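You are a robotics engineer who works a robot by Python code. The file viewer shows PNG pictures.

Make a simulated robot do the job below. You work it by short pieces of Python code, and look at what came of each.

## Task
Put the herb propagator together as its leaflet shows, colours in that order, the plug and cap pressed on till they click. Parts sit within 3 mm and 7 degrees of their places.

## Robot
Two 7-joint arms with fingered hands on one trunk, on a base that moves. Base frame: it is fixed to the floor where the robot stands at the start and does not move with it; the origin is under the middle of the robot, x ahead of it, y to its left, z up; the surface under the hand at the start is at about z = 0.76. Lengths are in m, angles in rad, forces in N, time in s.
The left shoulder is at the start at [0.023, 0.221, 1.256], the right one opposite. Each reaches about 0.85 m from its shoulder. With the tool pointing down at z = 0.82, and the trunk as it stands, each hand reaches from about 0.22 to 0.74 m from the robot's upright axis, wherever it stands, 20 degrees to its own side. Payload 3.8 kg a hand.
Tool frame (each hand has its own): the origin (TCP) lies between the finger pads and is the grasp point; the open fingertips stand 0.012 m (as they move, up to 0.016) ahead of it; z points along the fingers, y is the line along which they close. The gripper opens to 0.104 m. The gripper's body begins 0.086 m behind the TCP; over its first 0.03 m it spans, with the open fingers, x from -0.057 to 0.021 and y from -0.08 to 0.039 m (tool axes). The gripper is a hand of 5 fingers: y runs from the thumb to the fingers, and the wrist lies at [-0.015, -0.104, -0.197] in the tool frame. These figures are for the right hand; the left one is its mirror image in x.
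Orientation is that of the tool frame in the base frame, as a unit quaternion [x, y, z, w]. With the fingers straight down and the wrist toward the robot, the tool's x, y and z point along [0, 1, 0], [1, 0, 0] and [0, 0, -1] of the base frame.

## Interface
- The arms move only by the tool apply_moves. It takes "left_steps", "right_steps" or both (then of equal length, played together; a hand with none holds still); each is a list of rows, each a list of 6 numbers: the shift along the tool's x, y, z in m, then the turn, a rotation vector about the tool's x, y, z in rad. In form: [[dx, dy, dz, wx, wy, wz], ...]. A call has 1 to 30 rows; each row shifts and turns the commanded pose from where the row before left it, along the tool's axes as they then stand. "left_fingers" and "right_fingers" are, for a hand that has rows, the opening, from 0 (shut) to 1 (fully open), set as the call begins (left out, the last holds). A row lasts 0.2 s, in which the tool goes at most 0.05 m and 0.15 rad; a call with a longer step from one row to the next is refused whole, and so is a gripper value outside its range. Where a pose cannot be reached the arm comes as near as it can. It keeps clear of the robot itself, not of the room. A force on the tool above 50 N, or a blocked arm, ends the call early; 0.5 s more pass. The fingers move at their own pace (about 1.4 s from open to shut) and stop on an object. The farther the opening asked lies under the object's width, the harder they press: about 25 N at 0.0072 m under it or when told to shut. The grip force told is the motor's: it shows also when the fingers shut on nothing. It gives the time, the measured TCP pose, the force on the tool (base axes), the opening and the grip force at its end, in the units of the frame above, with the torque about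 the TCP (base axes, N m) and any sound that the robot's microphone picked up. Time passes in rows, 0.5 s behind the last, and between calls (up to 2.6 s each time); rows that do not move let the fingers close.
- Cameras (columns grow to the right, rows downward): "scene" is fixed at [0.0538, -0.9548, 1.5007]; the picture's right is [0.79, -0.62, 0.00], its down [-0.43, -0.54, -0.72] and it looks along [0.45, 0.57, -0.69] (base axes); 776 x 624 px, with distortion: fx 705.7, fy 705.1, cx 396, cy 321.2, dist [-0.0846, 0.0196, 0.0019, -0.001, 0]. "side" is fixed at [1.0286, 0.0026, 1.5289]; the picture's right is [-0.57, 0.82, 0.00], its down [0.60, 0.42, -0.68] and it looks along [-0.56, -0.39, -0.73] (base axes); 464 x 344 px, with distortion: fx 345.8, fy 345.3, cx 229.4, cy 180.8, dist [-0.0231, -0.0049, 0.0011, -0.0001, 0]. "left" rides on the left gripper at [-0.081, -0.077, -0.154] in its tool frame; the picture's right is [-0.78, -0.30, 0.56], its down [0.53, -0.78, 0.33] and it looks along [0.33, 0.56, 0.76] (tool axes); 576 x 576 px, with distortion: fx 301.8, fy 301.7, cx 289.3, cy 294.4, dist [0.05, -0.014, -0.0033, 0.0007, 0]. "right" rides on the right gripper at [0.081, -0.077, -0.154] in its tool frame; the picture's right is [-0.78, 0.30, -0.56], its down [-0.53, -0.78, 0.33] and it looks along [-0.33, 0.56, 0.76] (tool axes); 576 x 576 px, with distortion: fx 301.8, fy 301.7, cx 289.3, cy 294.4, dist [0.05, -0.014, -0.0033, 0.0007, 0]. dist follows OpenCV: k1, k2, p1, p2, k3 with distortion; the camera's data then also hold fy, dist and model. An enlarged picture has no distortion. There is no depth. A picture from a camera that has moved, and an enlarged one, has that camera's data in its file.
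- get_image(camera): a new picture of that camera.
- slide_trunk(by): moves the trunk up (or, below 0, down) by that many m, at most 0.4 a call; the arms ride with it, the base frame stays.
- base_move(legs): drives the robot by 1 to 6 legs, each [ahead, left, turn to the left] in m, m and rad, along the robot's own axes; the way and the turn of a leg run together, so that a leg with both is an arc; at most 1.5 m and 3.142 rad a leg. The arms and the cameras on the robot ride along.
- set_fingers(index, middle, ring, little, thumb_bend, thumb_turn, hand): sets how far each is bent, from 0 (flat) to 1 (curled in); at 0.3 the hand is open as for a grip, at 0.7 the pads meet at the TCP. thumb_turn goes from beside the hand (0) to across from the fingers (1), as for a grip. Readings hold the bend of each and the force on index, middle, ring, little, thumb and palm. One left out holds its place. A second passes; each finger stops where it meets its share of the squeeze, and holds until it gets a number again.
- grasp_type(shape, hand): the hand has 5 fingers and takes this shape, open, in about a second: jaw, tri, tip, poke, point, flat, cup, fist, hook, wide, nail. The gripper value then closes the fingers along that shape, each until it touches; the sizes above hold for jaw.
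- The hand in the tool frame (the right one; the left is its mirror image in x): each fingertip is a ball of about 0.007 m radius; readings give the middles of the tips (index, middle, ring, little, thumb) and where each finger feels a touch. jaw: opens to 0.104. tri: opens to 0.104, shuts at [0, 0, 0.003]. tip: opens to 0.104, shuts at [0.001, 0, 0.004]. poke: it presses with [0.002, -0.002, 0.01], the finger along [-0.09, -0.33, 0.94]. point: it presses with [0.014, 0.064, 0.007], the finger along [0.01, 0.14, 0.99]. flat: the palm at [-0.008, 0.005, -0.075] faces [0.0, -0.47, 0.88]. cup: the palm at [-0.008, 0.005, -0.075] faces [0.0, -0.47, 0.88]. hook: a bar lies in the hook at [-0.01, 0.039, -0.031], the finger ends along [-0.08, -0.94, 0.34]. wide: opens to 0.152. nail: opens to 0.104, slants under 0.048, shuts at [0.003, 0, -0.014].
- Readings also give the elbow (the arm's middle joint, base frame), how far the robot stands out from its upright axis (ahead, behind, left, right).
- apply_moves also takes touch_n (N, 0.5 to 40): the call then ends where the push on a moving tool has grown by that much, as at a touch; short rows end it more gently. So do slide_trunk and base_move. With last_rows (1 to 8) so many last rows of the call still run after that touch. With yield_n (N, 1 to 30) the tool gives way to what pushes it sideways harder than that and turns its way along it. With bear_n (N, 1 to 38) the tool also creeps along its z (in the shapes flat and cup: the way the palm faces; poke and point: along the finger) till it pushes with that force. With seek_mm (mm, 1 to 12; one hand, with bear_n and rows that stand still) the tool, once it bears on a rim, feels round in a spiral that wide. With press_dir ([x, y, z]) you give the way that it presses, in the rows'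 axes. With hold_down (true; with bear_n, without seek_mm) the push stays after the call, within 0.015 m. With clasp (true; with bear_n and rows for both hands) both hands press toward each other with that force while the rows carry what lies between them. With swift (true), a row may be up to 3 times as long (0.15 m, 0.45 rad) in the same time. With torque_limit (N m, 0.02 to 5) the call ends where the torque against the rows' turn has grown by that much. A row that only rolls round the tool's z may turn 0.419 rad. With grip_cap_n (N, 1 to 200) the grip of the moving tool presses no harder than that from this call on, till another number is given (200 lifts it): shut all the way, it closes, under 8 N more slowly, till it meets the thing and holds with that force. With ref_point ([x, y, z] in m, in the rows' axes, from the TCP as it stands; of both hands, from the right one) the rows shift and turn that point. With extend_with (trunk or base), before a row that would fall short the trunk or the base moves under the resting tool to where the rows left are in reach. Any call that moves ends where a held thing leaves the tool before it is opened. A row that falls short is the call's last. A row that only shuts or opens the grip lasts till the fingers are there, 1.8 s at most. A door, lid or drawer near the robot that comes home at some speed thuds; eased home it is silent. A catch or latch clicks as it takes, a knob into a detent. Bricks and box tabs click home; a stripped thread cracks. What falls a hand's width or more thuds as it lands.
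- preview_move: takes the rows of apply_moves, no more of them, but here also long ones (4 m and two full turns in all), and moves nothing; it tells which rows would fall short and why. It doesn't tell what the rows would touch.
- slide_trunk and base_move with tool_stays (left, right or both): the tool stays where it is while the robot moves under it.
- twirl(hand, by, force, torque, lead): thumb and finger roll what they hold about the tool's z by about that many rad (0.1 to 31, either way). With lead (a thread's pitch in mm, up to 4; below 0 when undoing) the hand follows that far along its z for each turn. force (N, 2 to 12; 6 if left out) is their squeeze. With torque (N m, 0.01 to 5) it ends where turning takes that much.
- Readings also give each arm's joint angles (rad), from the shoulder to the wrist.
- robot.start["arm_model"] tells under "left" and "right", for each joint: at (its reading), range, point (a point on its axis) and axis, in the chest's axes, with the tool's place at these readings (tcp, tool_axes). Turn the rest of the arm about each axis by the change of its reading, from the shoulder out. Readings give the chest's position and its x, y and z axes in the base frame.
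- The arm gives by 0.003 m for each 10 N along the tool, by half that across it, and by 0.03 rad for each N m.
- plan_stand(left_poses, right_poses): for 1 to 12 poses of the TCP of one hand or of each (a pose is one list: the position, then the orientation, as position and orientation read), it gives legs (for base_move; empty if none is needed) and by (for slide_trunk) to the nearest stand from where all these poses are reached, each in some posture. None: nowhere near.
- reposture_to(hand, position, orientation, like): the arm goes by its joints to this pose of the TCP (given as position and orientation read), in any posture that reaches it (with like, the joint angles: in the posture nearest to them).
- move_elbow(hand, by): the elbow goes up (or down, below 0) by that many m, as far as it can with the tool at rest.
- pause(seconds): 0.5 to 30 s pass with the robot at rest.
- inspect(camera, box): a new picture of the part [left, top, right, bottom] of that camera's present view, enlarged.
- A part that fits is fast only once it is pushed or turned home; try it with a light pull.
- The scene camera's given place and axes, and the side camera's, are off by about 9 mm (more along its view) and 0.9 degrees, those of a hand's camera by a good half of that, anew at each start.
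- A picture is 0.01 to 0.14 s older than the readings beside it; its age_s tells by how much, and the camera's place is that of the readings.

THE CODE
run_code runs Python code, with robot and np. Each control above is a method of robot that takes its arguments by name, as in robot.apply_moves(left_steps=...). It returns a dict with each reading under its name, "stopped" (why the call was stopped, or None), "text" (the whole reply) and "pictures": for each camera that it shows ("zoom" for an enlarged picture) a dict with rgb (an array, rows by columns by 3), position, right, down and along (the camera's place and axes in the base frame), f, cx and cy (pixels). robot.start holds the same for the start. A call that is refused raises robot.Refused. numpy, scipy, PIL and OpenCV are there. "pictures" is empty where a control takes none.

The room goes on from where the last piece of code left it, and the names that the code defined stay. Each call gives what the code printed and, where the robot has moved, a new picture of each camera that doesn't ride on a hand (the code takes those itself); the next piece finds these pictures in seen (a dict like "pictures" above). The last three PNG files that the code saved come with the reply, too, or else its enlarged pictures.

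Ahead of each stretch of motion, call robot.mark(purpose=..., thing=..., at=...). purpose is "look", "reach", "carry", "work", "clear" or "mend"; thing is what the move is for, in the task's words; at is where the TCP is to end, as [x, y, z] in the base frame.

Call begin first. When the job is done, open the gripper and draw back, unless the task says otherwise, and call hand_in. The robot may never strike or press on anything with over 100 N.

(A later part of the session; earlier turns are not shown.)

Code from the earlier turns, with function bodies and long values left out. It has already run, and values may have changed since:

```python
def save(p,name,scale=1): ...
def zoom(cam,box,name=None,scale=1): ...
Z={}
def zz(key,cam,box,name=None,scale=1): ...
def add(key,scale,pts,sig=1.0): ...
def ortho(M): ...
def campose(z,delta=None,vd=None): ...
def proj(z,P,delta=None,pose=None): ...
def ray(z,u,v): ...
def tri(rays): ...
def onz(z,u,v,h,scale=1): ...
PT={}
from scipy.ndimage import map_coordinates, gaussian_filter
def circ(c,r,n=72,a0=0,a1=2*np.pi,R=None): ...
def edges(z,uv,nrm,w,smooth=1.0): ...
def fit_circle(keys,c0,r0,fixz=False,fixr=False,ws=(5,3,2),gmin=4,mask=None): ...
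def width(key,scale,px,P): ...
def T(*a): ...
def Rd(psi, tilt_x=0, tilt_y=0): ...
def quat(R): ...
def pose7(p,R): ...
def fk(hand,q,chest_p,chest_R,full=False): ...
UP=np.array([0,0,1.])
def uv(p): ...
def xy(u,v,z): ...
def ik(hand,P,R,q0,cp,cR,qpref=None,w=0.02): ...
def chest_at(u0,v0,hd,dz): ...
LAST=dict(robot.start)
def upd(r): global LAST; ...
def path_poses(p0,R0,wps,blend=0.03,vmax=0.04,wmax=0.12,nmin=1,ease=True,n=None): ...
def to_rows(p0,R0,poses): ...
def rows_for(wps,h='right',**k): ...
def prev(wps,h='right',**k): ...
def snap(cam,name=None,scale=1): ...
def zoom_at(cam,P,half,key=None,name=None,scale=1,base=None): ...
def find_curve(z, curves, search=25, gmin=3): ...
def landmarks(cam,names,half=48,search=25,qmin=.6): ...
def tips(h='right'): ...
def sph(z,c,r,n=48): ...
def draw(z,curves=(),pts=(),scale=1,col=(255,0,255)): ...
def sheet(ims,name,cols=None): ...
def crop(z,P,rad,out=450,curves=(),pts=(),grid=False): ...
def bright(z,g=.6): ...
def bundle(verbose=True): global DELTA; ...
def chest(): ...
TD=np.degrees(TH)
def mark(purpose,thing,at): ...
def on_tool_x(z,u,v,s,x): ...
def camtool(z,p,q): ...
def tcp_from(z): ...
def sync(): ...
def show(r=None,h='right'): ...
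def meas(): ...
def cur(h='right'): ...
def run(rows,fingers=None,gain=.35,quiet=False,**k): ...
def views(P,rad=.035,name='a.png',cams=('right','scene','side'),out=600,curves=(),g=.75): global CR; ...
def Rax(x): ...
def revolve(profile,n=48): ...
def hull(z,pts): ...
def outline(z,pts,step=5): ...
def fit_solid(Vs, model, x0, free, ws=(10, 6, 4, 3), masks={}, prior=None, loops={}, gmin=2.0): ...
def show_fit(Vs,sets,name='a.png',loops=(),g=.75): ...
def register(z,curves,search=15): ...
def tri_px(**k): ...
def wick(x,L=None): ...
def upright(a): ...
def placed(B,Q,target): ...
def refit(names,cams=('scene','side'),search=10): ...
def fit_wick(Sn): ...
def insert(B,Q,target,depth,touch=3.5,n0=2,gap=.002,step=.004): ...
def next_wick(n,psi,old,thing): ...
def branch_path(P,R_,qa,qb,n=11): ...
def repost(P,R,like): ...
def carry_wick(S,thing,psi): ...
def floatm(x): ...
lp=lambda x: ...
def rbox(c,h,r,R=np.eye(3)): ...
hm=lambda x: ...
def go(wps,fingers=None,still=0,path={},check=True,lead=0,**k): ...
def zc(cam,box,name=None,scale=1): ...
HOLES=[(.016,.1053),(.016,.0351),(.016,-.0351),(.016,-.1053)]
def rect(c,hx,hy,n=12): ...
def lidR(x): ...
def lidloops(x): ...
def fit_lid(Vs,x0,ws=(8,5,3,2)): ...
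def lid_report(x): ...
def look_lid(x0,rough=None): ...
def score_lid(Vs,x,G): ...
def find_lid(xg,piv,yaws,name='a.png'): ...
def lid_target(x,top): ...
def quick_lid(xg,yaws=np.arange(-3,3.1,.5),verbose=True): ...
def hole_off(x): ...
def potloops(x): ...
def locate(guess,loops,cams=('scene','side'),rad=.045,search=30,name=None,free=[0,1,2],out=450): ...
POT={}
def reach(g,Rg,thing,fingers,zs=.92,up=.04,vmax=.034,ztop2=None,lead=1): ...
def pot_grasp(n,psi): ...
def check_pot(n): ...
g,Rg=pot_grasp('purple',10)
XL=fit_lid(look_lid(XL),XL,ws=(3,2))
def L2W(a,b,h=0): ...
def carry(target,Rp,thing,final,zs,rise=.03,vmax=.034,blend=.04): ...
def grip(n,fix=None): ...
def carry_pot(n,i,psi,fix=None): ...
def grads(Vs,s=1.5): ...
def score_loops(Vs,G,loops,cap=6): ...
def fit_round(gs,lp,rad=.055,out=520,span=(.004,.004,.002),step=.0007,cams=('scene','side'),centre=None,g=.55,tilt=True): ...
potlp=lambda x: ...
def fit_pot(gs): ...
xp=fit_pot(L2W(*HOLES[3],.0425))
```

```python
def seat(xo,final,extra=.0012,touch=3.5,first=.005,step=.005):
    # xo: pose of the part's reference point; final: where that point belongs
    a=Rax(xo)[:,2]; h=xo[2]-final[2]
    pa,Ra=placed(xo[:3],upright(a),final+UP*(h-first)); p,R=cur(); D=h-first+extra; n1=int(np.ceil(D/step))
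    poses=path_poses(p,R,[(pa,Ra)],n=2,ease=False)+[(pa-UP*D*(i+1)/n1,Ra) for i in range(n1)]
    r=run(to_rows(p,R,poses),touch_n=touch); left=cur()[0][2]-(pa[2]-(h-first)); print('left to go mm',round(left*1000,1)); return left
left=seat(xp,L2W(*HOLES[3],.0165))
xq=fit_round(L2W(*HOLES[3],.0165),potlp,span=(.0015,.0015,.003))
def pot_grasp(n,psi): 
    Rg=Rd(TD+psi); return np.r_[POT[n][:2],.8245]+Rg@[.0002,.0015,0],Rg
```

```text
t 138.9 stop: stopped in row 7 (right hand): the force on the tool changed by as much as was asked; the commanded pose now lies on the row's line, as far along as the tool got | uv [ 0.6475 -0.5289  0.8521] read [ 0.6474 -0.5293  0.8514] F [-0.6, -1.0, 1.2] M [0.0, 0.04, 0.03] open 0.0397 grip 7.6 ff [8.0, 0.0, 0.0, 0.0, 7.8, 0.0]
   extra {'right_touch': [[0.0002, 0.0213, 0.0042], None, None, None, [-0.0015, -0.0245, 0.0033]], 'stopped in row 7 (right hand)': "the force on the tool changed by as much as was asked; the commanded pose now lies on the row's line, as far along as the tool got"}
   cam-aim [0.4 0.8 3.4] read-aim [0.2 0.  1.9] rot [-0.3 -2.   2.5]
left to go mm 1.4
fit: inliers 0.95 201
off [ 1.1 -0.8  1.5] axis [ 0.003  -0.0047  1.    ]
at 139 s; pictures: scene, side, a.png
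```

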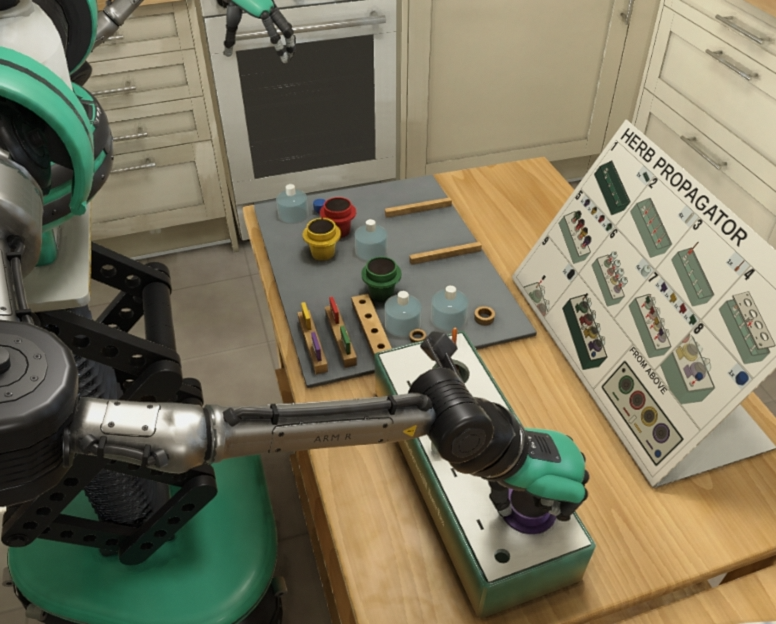

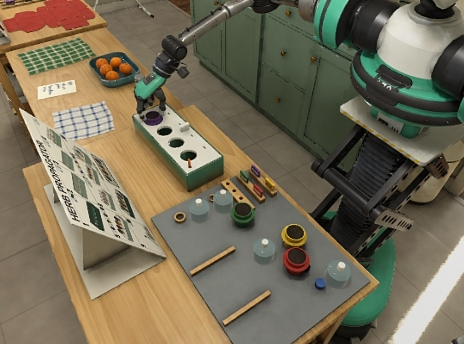

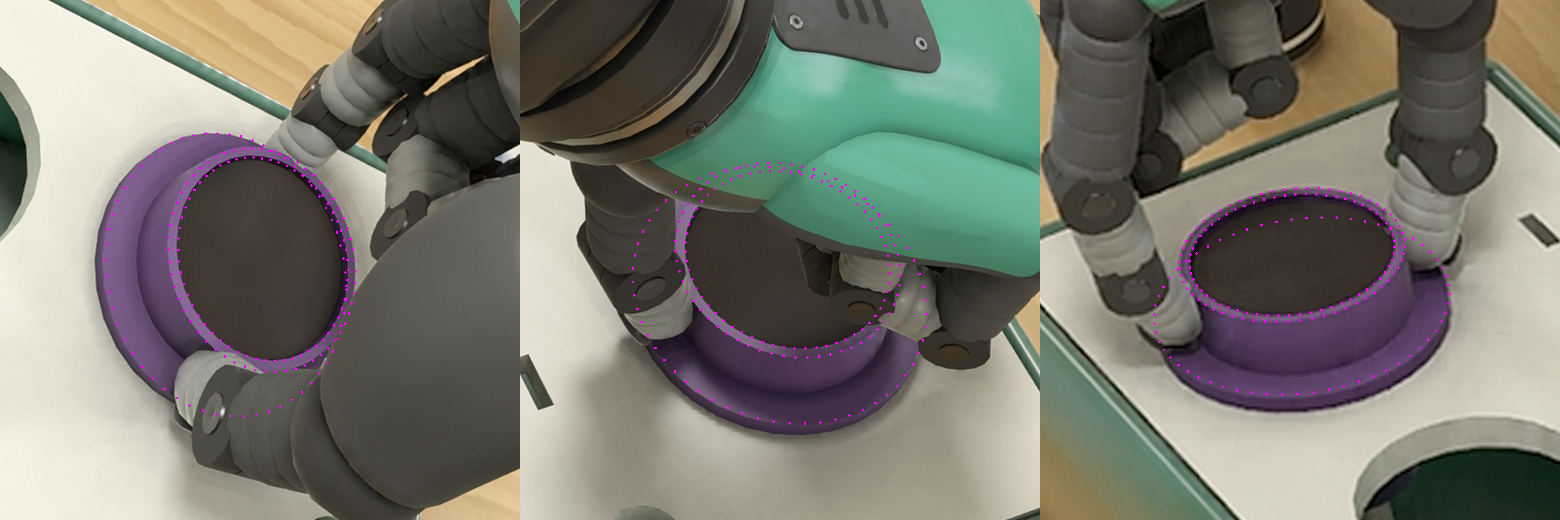

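```python
g,Rg=pot_grasp('yellow',10)
reach(g,Rg,'yellow pot',.58,zs=.915,ztop2=.905,vmax=.038); check_pot('yellow')
zoom_at('scene',L2W(*HOLES[3],.01),64.7,name='b.png');
```

```text
t 144.6 stop: None | uv [0.554  0.0547 0.8242] read [0.5542 0.0542 0.8227] F [0.2, 0.4, -0.1] M [-0.01, -0.03, 0.01] open 0.061 grip 0.0 ff [0.1, 0.0, 0.0, 0.0, 0.0, 0.0]
   cam-aim [-1.3 -2.4 -0.1] read-aim [ 0.  -1.  -1.8] rot [-0.6  0.9 -0.1]
   q [0.777, 0.298, -1.243, 1.96, 0.154, -1.583, 1.127]
at 145 s; pictures: scene, side, a.png, b.png
```

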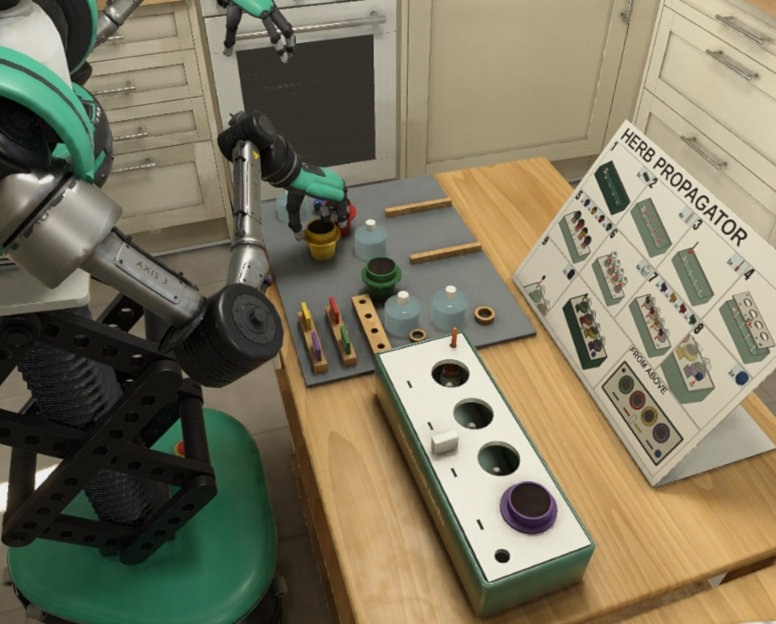

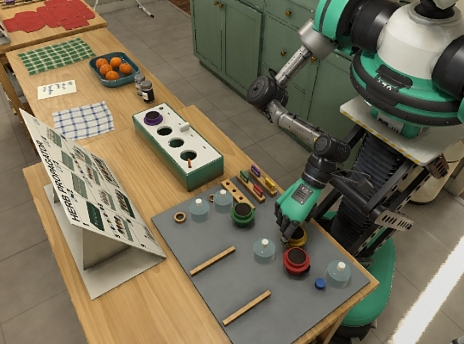

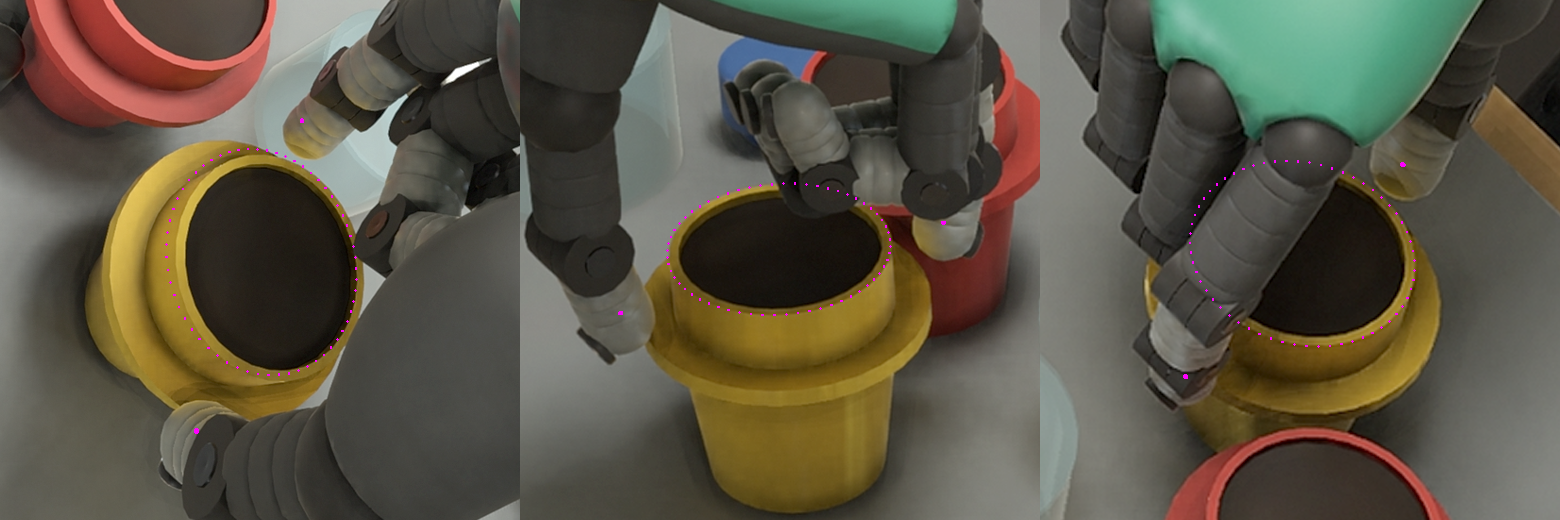

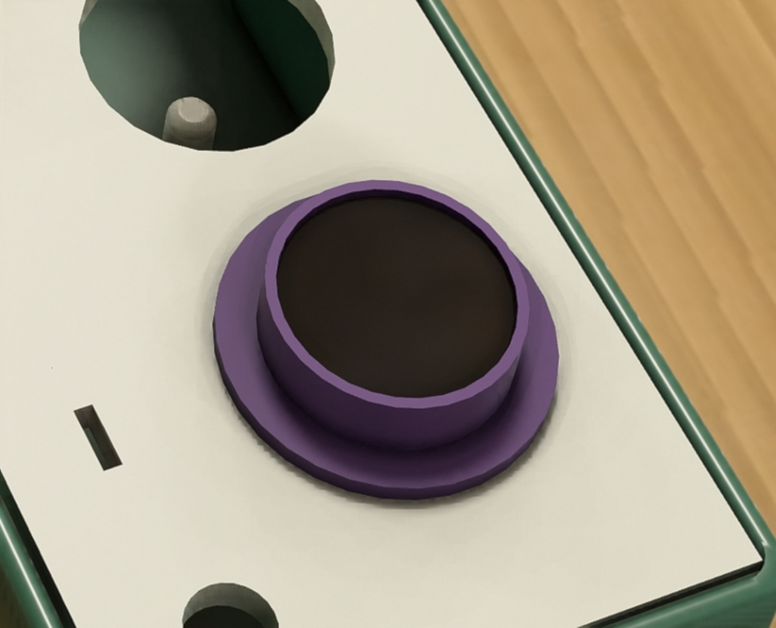

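```python
RIM=.018
def carry_pot(n,i,psi,fix=None):
    grip(8,fix); p,R=cur(); Rp=Rd(TD+psi); off=R.T@(POT[n]-p)
    H=L2W(*HOLES[i]); t=H+UP*(RIM+.026)-Rp@off
    carry(t,Rp,n+' pot into its hole',t-UP*.026,.94,vmax=.036)
    return fit_pot(H+UP*(RIM+.026))
xp=carry_pot('yellow',2,0,fix=xy(-.0003,-.0005,.001))
```

```text
t 146.1 stop: None | uv [0.5536 0.054  0.825 ] read [0.5537 0.0544 0.8238] F [-0.9, 0.4, 0.0] M [0.01, 0.06, -0.01] open 0.0411 grip 8.7 ff [6.3, 0.0, 0.1, 0.0, 6.3, 0.0]
   extra {'left_mean force': [0.07, -0.19, -0.17], 'right_mean force': [0.0, -0.17, -0.17], 'right_touch': [[-0.0005, 0.0223, 0.0041], None, None, None, [0.0013, -0.0233, 0.0025]]}
   cam-aim [-0.3 -1.2  0.3] read-aim [ 0.1  0.2 -1.4] rot [ 0.2 -0.1  0.2]
t 150.8 stop: None | uv [ 0.6428 -0.4594  0.8792] read [ 0.644  -0.4594  0.8785] F [-0.3, -0.3, -0.8] M [-0.01, -0.02, 0.03] open 0.0408 grip 7.8 ff [7.7, 0.1, 0.0, 0.0, 7.6, 0.0]
   extra {'right_touch': [[-0.0016, 0.0218, 0.0047], None, None, None, [0.0003, -0.0238, 0.0031]]}
   cam-aim [-0.1 -1.3  1.2] read-aim [ 1.4 -0.3 -0.5] rot [-0.1  1.2 -0.4]
   q [0.202, 1.511, -0.318, 1.796, 1.241, -0.744, 0.36]
fit: inliers 0.9 231
off [ 1.1 -1.8 -0.3] axis [-0.0058  0.0066  1.    ]
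at 151 s; pictures: scene, side, a.png
```

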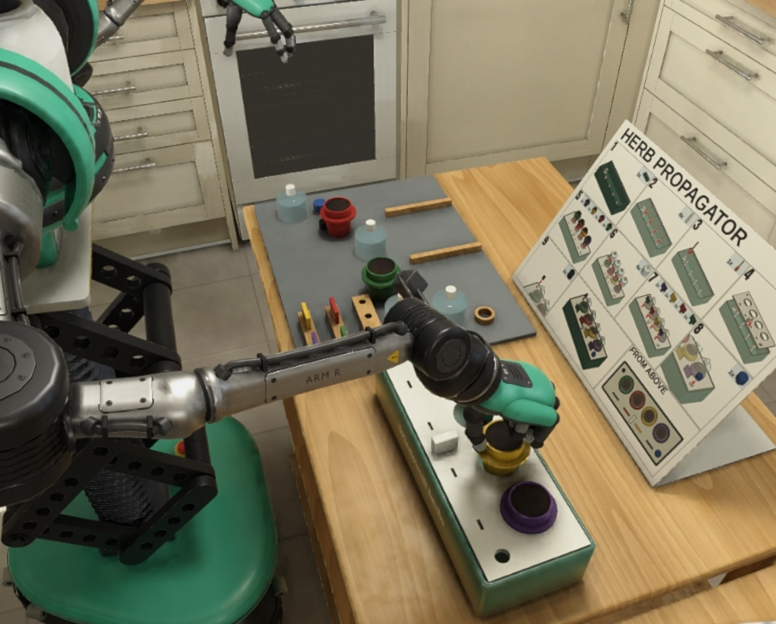

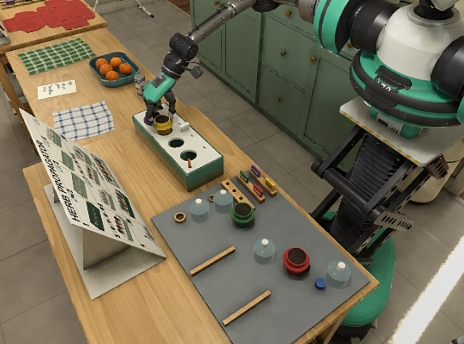

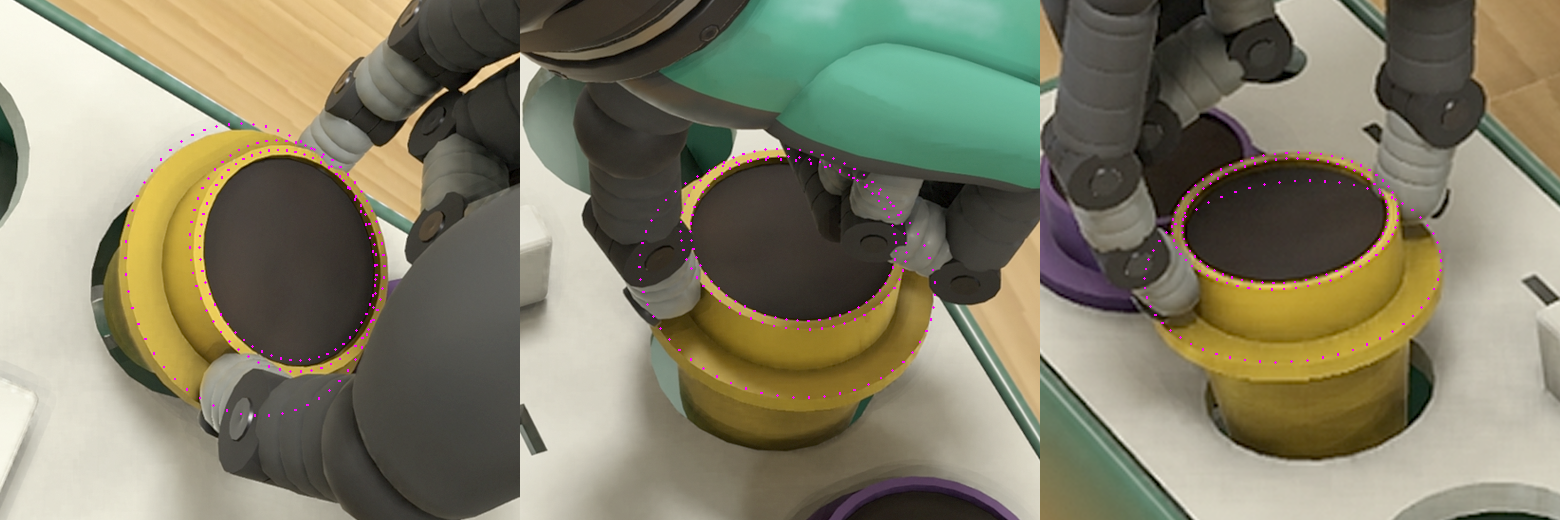

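```python
def seat_pot(xp,i):
    left=seat(xp,L2W(*HOLES[i],RIM),extra=.0006)
    xq=fit_round(L2W(*HOLES[i],RIM),potlp,span=(.0015,.0015,.003)); e=xq[:3]-L2W(*HOLES[i],RIM)
    return abs(e[2])<.001 and np.linalg.norm(e[:2])<.002
if seat_pot(xp,2):
    g,Rg=pot_grasp('red',12)
    reach(g,Rg,'red pot',.58,zs=.915,ztop2=.905,vmax=.038); check_pot('red')
```

```text
t 152.5 stop: None | uv [ 0.6419 -0.4576  0.8527] read [ 0.643  -0.4578  0.8518] F [-0.8, -0.5, 0.8] M [0.02, -0.02, 0.0] open 0.0412 grip 8.3 ff [7.0, 0.0, 0.0, 0.0, 7.5, 0.0]
   extra {'right_touch': [[-0.0009, 0.022, 0.0043], None, None, None, [-0.0007, -0.024, 0.0026]]}
   cam-aim [-0.2  0.   0.5] read-aim [ 1.3 -0.2 -1. ] rot [-0.8 -0.6 -1.4]
left to go mm -0.7
fit: inliers 0.9 221
off [-0.1 -0.6  0.3] axis [0.0027 0.003  1.    ]
t 158.2 stop: None | uv [0.5952 0.1083 0.8244] read [0.5955 0.1083 0.8236] F [-0.3, 0.1, 0.4] M [0.0, -0.02, -0.01] open 0.0606 grip 0.0 ff [0.0, 0.0, 0.0, 0.0, 0.0, 0.1]
   cam-aim [-0.2  0.6  0.1] read-aim [ 0.4  0.2 -0.9] rot [ 1.7  2.3 -3.6]
   q [0.815, 0.093, -1.189, 1.684, 0.147, -1.506, 1.026]
at 158 s; pictures: scene, side, a.png
```

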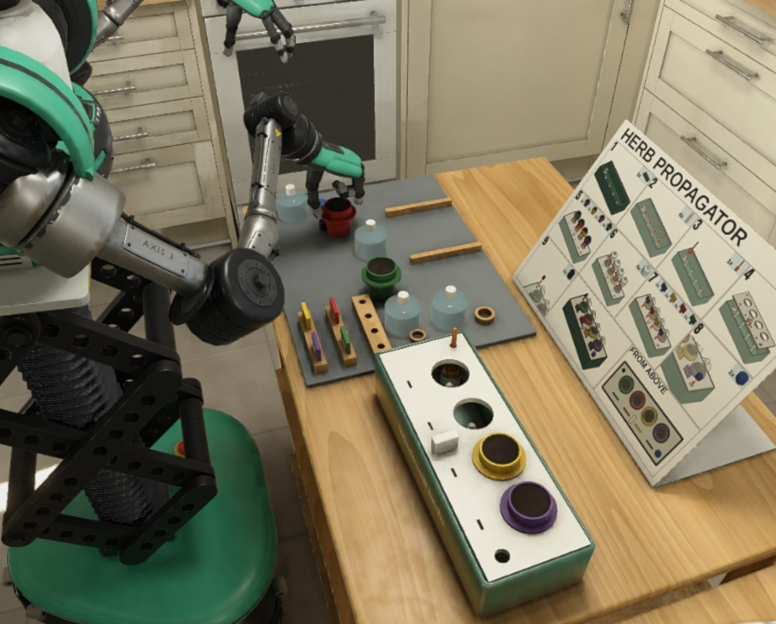

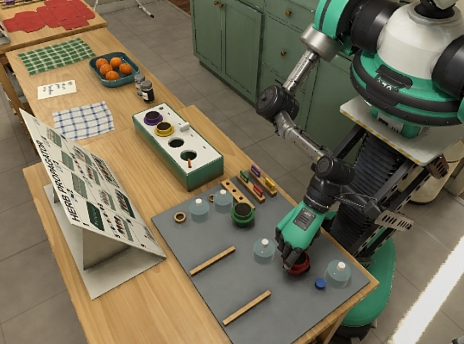

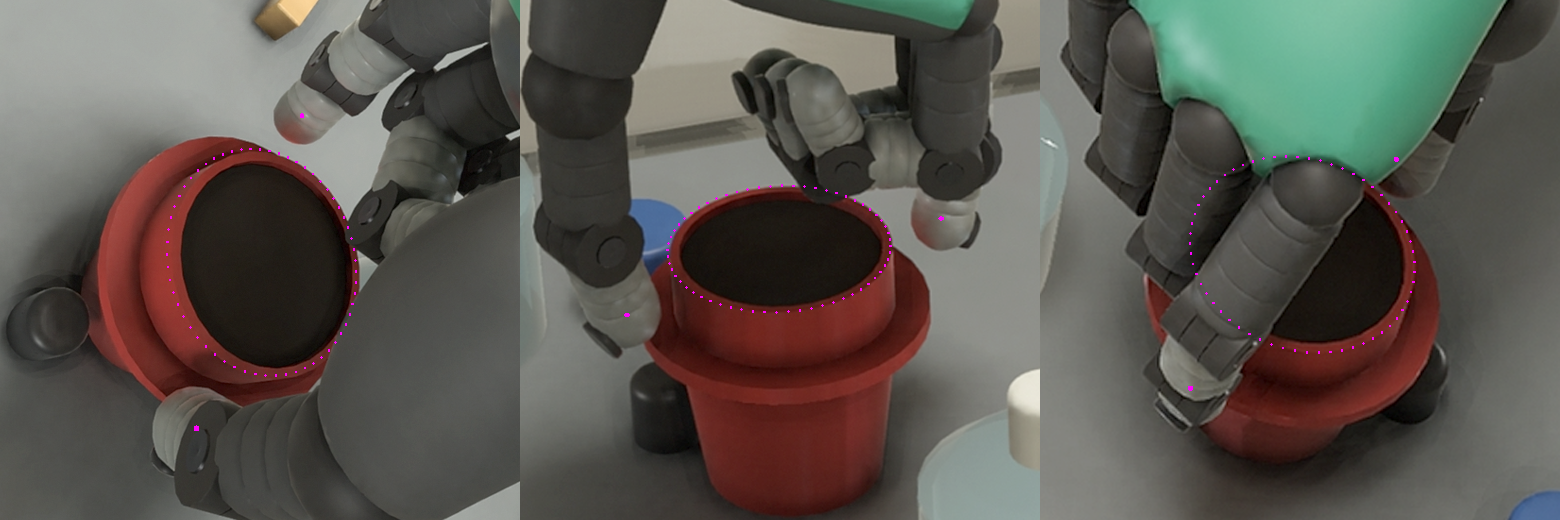

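```python
xp=carry_pot('red',1,3,fix=xy(-.0006,-.0004,0))
```

```text
t 160.2 stop: None | uv [0.5949 0.1079 0.824 ] read [0.5957 0.1082 0.8222] F [0.6, 0.1, -0.3] M [0.0, -0.03, -0.01] open 0.0407 grip 7.8 ff [8.1, 0.0, 0.0, 0.0, 7.6, 0.1]
   extra {'left_mean force': [-0.04, -0.28, 0.29], 'right_mean force': [0.02, 0.21, 0.19], 'right_touch': [[0.0, 0.0227, 0.0034], None, None, None, [-0.0014, -0.0234, 0.0026]]}
   cam-aim [ 0.6 -0.   0.4] read-aim [ 1.2  0.3 -2.2] rot [ 2.1  1.1 -3.2]
t 164.7 stop: None | uv [ 0.6398 -0.3878  0.8785] read [ 0.6395 -0.3876  0.8776] F [0.0, -0.4, 0.0] M [0.03, 0.0, -0.03] open 0.0407 grip 8.1 ff [7.4, 0.0, 0.0, 0.0, 7.4, 0.0]
   extra {'right_touch': [[0.0, 0.0222, 0.0045], None, None, None, [-0.0005, -0.0234, 0.0025]]}
   cam-aim [-0.4  0.3  1.9] read-aim [-0.4  0.3 -0.6] rot [-2.8  6.2 -0.3]
   q [0.37, 1.412, -0.457, 1.941, 1.056, -0.864, 0.51]
fit: inliers 0.92 234
off [ 0.8 -1.4  0.4] axis [0.0052 0.0043 1.    ]
at 165 s; pictures: scene, side, a.png
```

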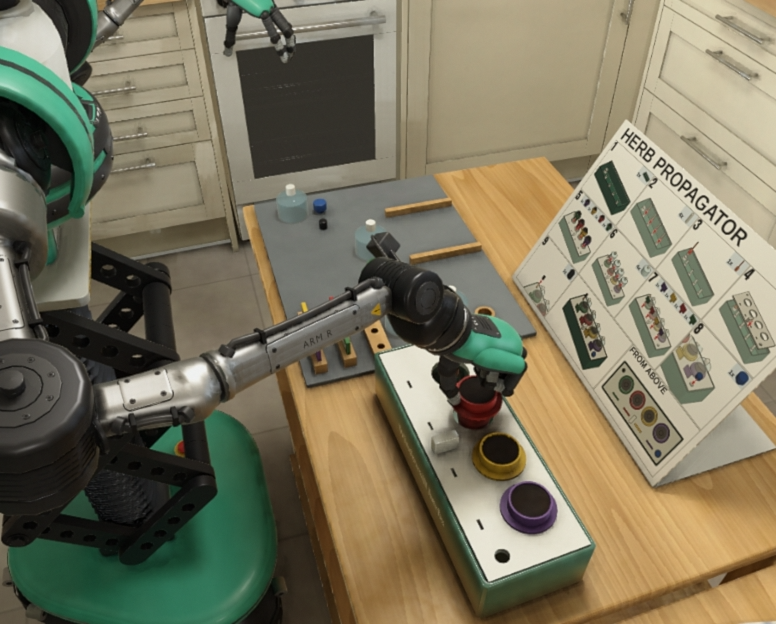

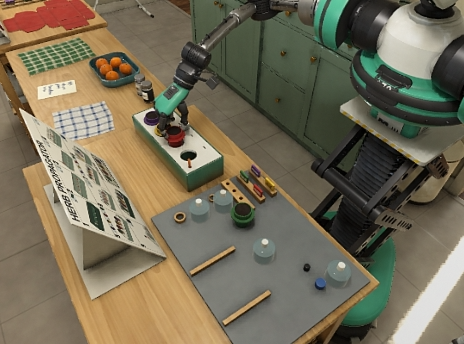

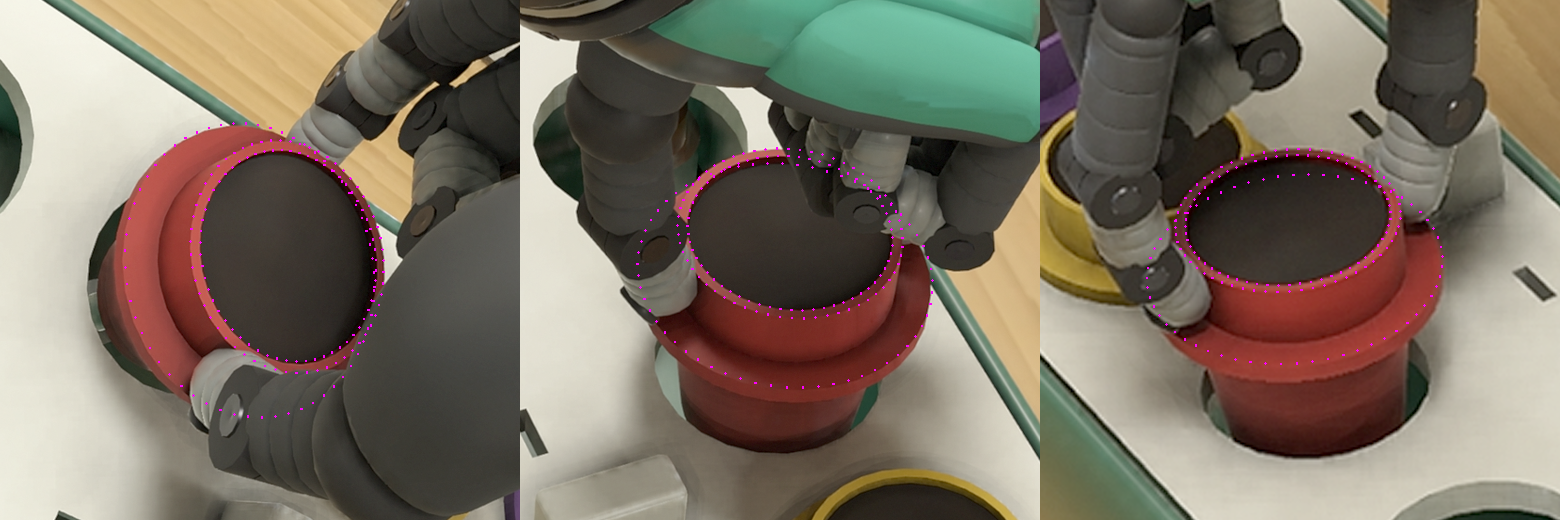

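```python
if seat_pot(xp,1):
    g,Rg=pot_grasp('green',5); g=g+xy(-.0005,-.0004,.0003)
    reach(g,Rg,'green pot',.58,zs=.915,ztop2=.905,vmax=.034); check_pot('green')
```

```text
t 166.5 stop: None | uv [ 0.639  -0.3861  0.8516] read [ 0.6392 -0.385   0.8517] F [-0.5, -0.9, 0.6] M [0.01, 0.05, 0.01] open 0.0407 grip 8.0 ff [7.3, 0.0, 0.1, 0.0, 7.5, 0.1]
   extra {'right_touch': [[-0.0005, 0.0234, 0.0046], None, None, None, [-0.0014, -0.0245, 0.0026]]}
   cam-aim [-0.5  0.1  0.6] read-aim [0.2 1.4 0.2] rot [-1.6 -0.4  1.8]
left to go mm -0.5
fit: inliers 0.94 230
off [ 0.   0.8 -0.2] axis [0.0004 0.0004 1.    ]
t 171.0 stop: None | uv [ 0.6183 -0.0726  0.825 ] read [ 0.6189 -0.072   0.8246] F [0.9, 1.3, -0.7] M [0.01, -0.02, 0.03] open 0.062 grip 0.1 ff [0.1, 0.0, 0.0, 0.1, 0.0, 0.0]
   cam-aim [0.  0.  1.1] read-aim [ 0.7  0.7 -0.2] rot [-0.3  4.3  2.2]
   q [0.693, 0.583, -0.979, 2.012, 0.288, -1.435, 0.967]
at 171 s; pictures: scene, side, a.png
```

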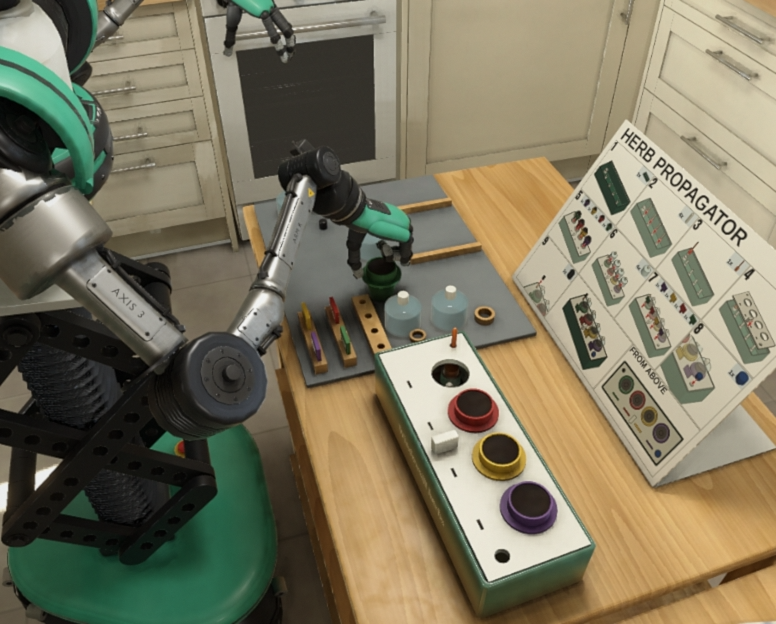

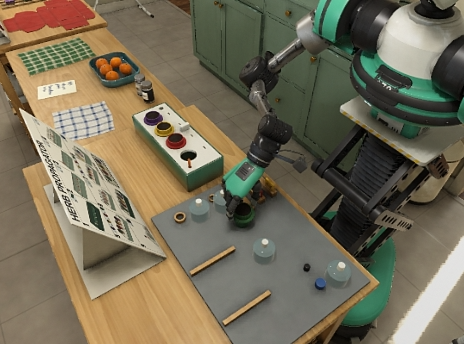

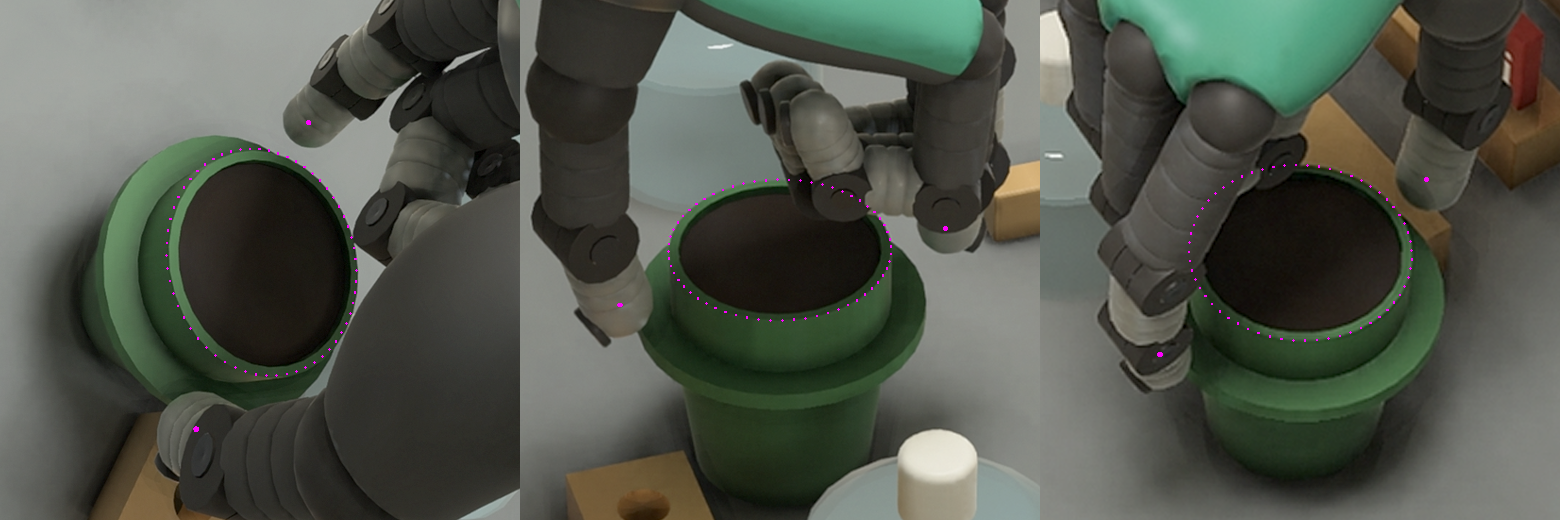

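```python
xp=carry_pot('green',0,0)
```

```text
t 172.7 stop: None | uv [ 0.6183 -0.0726  0.825 ] read [ 0.6187 -0.0722  0.8245] F [-0.8, -0.7, 0.5] M [0.02, 0.02, 0.01] open 0.0422 grip 8.7 ff [7.4, 0.0, 0.0, 0.1, 7.4, 0.1]
   extra {'left_mean force': [-0.22, 0.02, 0.02], 'right_mean force': [0.07, 0.09, -0.02], 'right_touch': [[0.0009, 0.0217, 0.004], None, None, None, [-0.0003, -0.0232, 0.0032]]}
   cam-aim [-0.3 -0.3  0.8] read-aim [ 0.3  0.4 -0.5] rot [-0.3  4.4  2.1]
t 175.8 stop: None | uv [ 0.6365 -0.3181  0.8788] read [ 0.6361 -0.3184  0.8774] F [-0.9, 0.3, -0.1] M [0.01, -0.01, 0.03] open 0.0415 grip 8.5 ff [7.6, 0.0, 0.0, 0.1, 7.6, 0.1]
   extra {'right_touch': [[-0.0004, 0.0216, 0.0044], None, None, None, [0.0007, -0.024, 0.0022]]}
   cam-aim [-1.  -0.5 -0.2] read-aim [-0.7 -0.5 -1.8] rot [ 0.3  1.3 -0.1]
   q [0.394, 1.201, -0.44, 2.068, 0.796, -1.107, 0.702]
fit: inliers 0.91 232
off [ 0.1 -0.8 -1.6] axis [-0.0062  0.0008  1.    ]
at 176 s; pictures: scene, side, a.png
```

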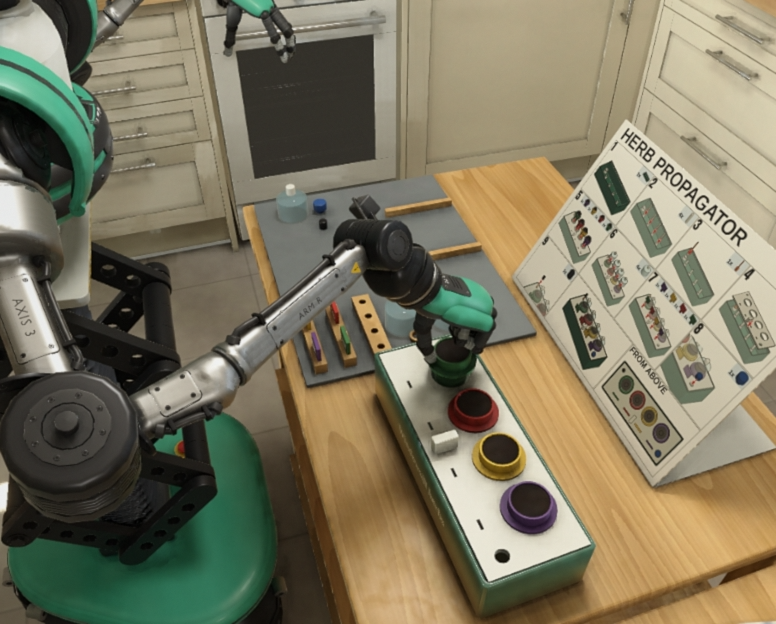

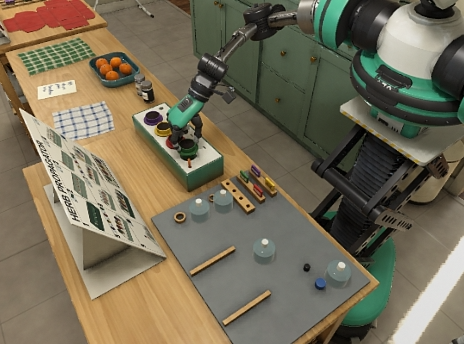

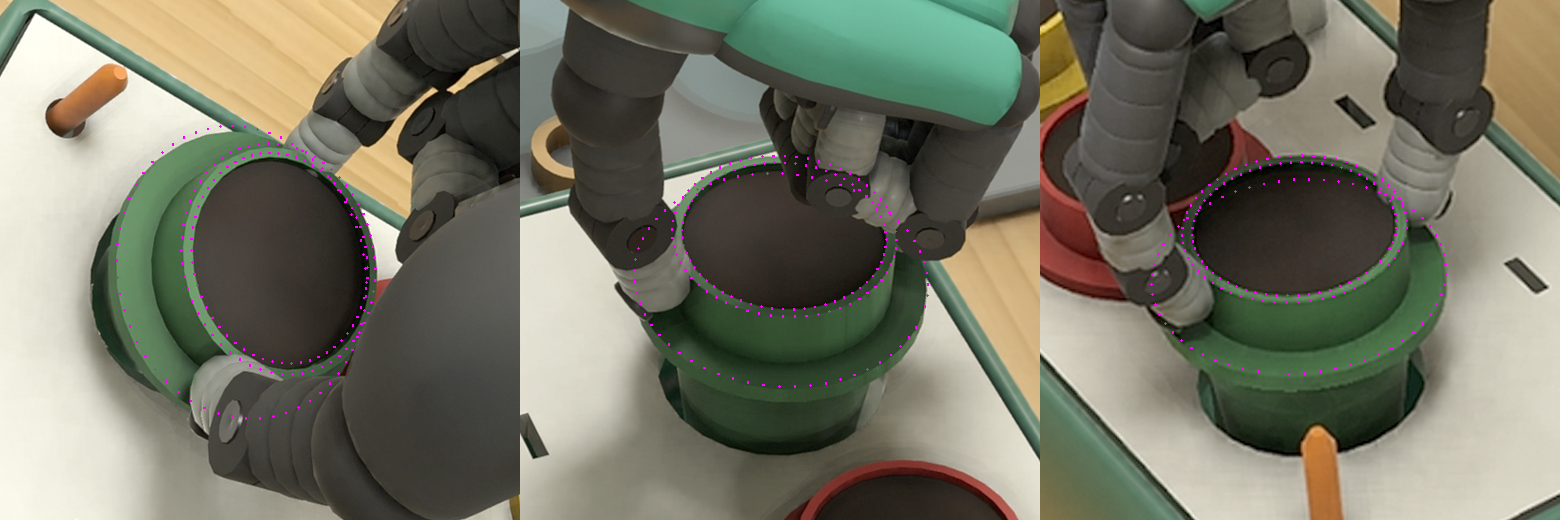

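```python
print(seat_pot(xp,0))
def domem(x):
    Rr=Rax(x); return [revolve([(0,.0059),(-.0006,.0073),(-.002,.0079),(-x[6],.0079)],32)@Rr.T+x[:3],revolve([(-x[6],x[7]),(-x[8],x[7])],60)@Rr.T+x[:3]]
domelp=lambda x:[circ([0,0,-x[6]],x[7],60)@Rax(x).T+x[:3]]
Dz={k:crop(Z[k],PT['D1']-[0,0,.028],.045,500) for k in('s_float','r_float','d_wick')}
xd=fit_solid(Dz,domem,np.r_[PT['D1'],0,0,0,.017,.0271,.0588],[0,1,2,6,7,8],ws=(5,3,2),loops={k:domelp for k in Dz},gmin=1); print(xd,uv(xd[:3]))
show_fit(Dz,domem(xd),loops=domelp(xd),name='b.png')
```

```text
t 177.6 stop: None | uv [ 0.6363 -0.3174  0.8539] read [ 0.6371 -0.3176  0.8529] F [-0.2, 0.1, 0.0] M [0.01, 0.01, -0.02] open 0.0415 grip 8.3 ff [7.6, 0.0, 0.0, 0.0, 7.6, 0.1]
   extra {'right_touch': [[0.0002, 0.022, 0.0035], None, None, None, [0.0005, -0.0239, 0.0027]]}
   cam-aim [-1.4  0.   1.2] read-aim [ 0.7 -0.3 -0.9] rot [-0.  -4.4  0.1]
left to go mm -0.6
fit: inliers 0.95 223
off [-0.8 -0.2  0.6] axis [-0.0068  0.0004  1.    ]
True
fit: inliers 0.91 523
[ 0.5981 -0.3924  0.8303  0.      0.      0.      0.0175  0.027   0.0604] [ 0.6976 -0.1582  0.8303]
at 178 s; pictures: scene, side, a.png, b.png
```

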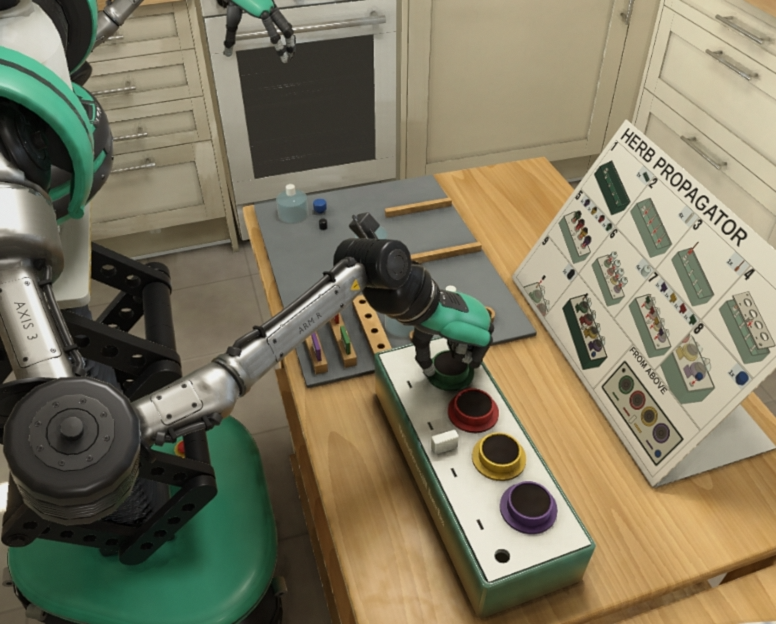

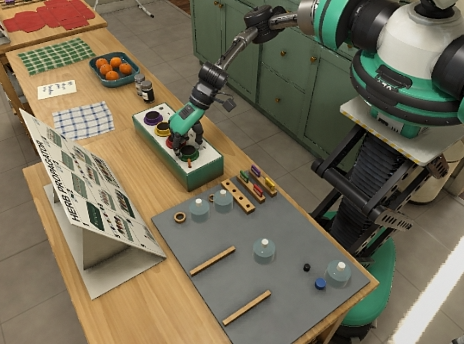

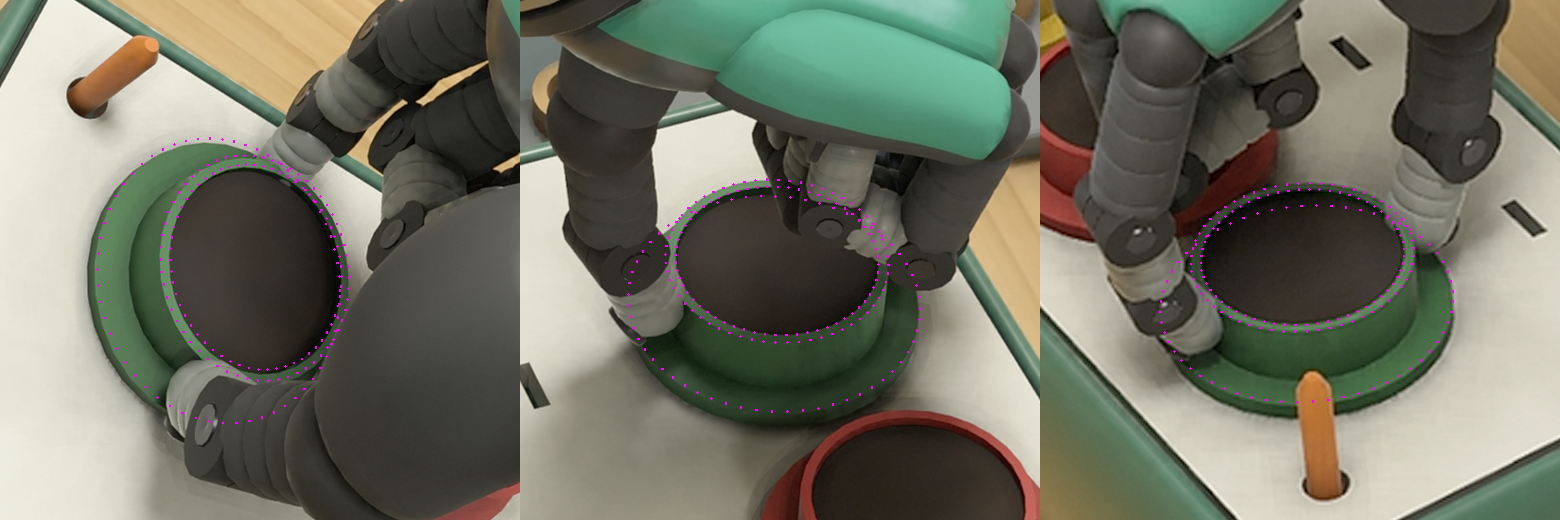

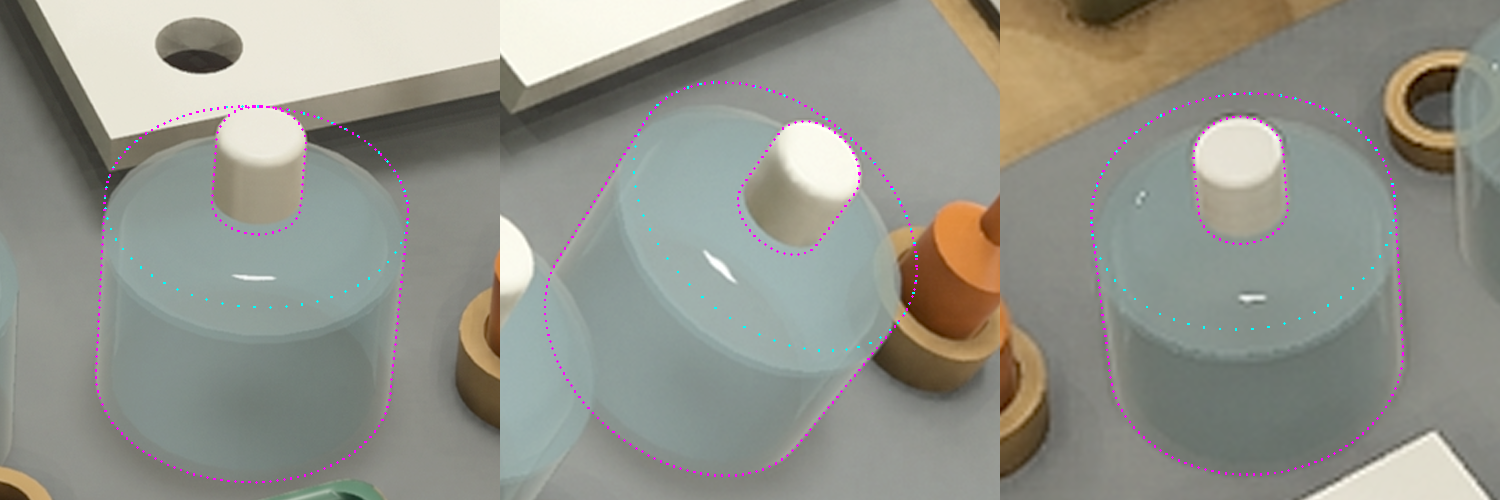

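```python
def domem(x):
    Rr=Rax(x); return [revolve([(0,.0059),(-.0006,.0073),(-.002,.0079),(-x[6],.0079)],32)@Rr.T+x[:3],revolve([(-x[9],x[7]),(-x[8],x[7])],60)@Rr.T+x[:3]]
domelp=lambda x:[circ([0,0,-x[9]],x[7],60)@Rax(x).T+x[:3]]
xd=fit_solid(Dz,domem,np.r_[PT['D1'],0,0,0,.0145,.027,.060,.0245],[0,1,2,6,7,8,9],ws=(4,3,2),loops={k:domelp for k in Dz},gmin=1); print(xd,uv(xd[:3]))
show_fit(Dz,domem(xd),loops=domelp(xd),name='b.png'); DG=xd[6:].copy()
DOME={'D1':xd[:3].copy()}; ims=[]
for n in('D2','D3','D4'):
    cams=('side',) if n=='D2' else ('scene','side') if n=='D4' else ('side','left')
    gs=np.r_[PT[n][:2],xd[2]]; views(gs-UP*.028,.045,name=None,cams=('scene','side'),out=400)
    C2={c:CR[c] for c in(('side',) if n!='D4' else('scene','side'))}
    x=fit_solid(C2,domem,np.r_[gs,0,0,0,DG],[0,1],ws=(12,8,5,3,2),loops={k:domelp for k in C2},gmin=1); DOME[n]=x[:3].copy(); print(n,uv(x[:3]),(uv(x[:3]-gs)*1000).round(1))
    ims+=[draw(z,domelp(x)+[circ(x[:3],.006)]) for z in CR.values()]
sheet(ims,'a.png',4)
```

```text
fit: inliers 0.92 826
[ 0.5981 -0.3924  0.8302  0.      0.      0.      0.0153  0.0271  0.0604  0.0242] [ 0.6977 -0.1581  0.8302]
fit: inliers 0.94 262
D2 [ 0.6274 -0.1484  0.8302] [-0.   0.1  0. ]
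fit: inliers 0.87 235
D3 [0.6318 0.0374 0.8302] [-0.3  0.8  0. ]
fit: inliers 0.85 383
D4 [0.5277 0.1826 0.8302] [-2.8  0.2  0. ]
at 178 s; pictures: b.png, a.png
```

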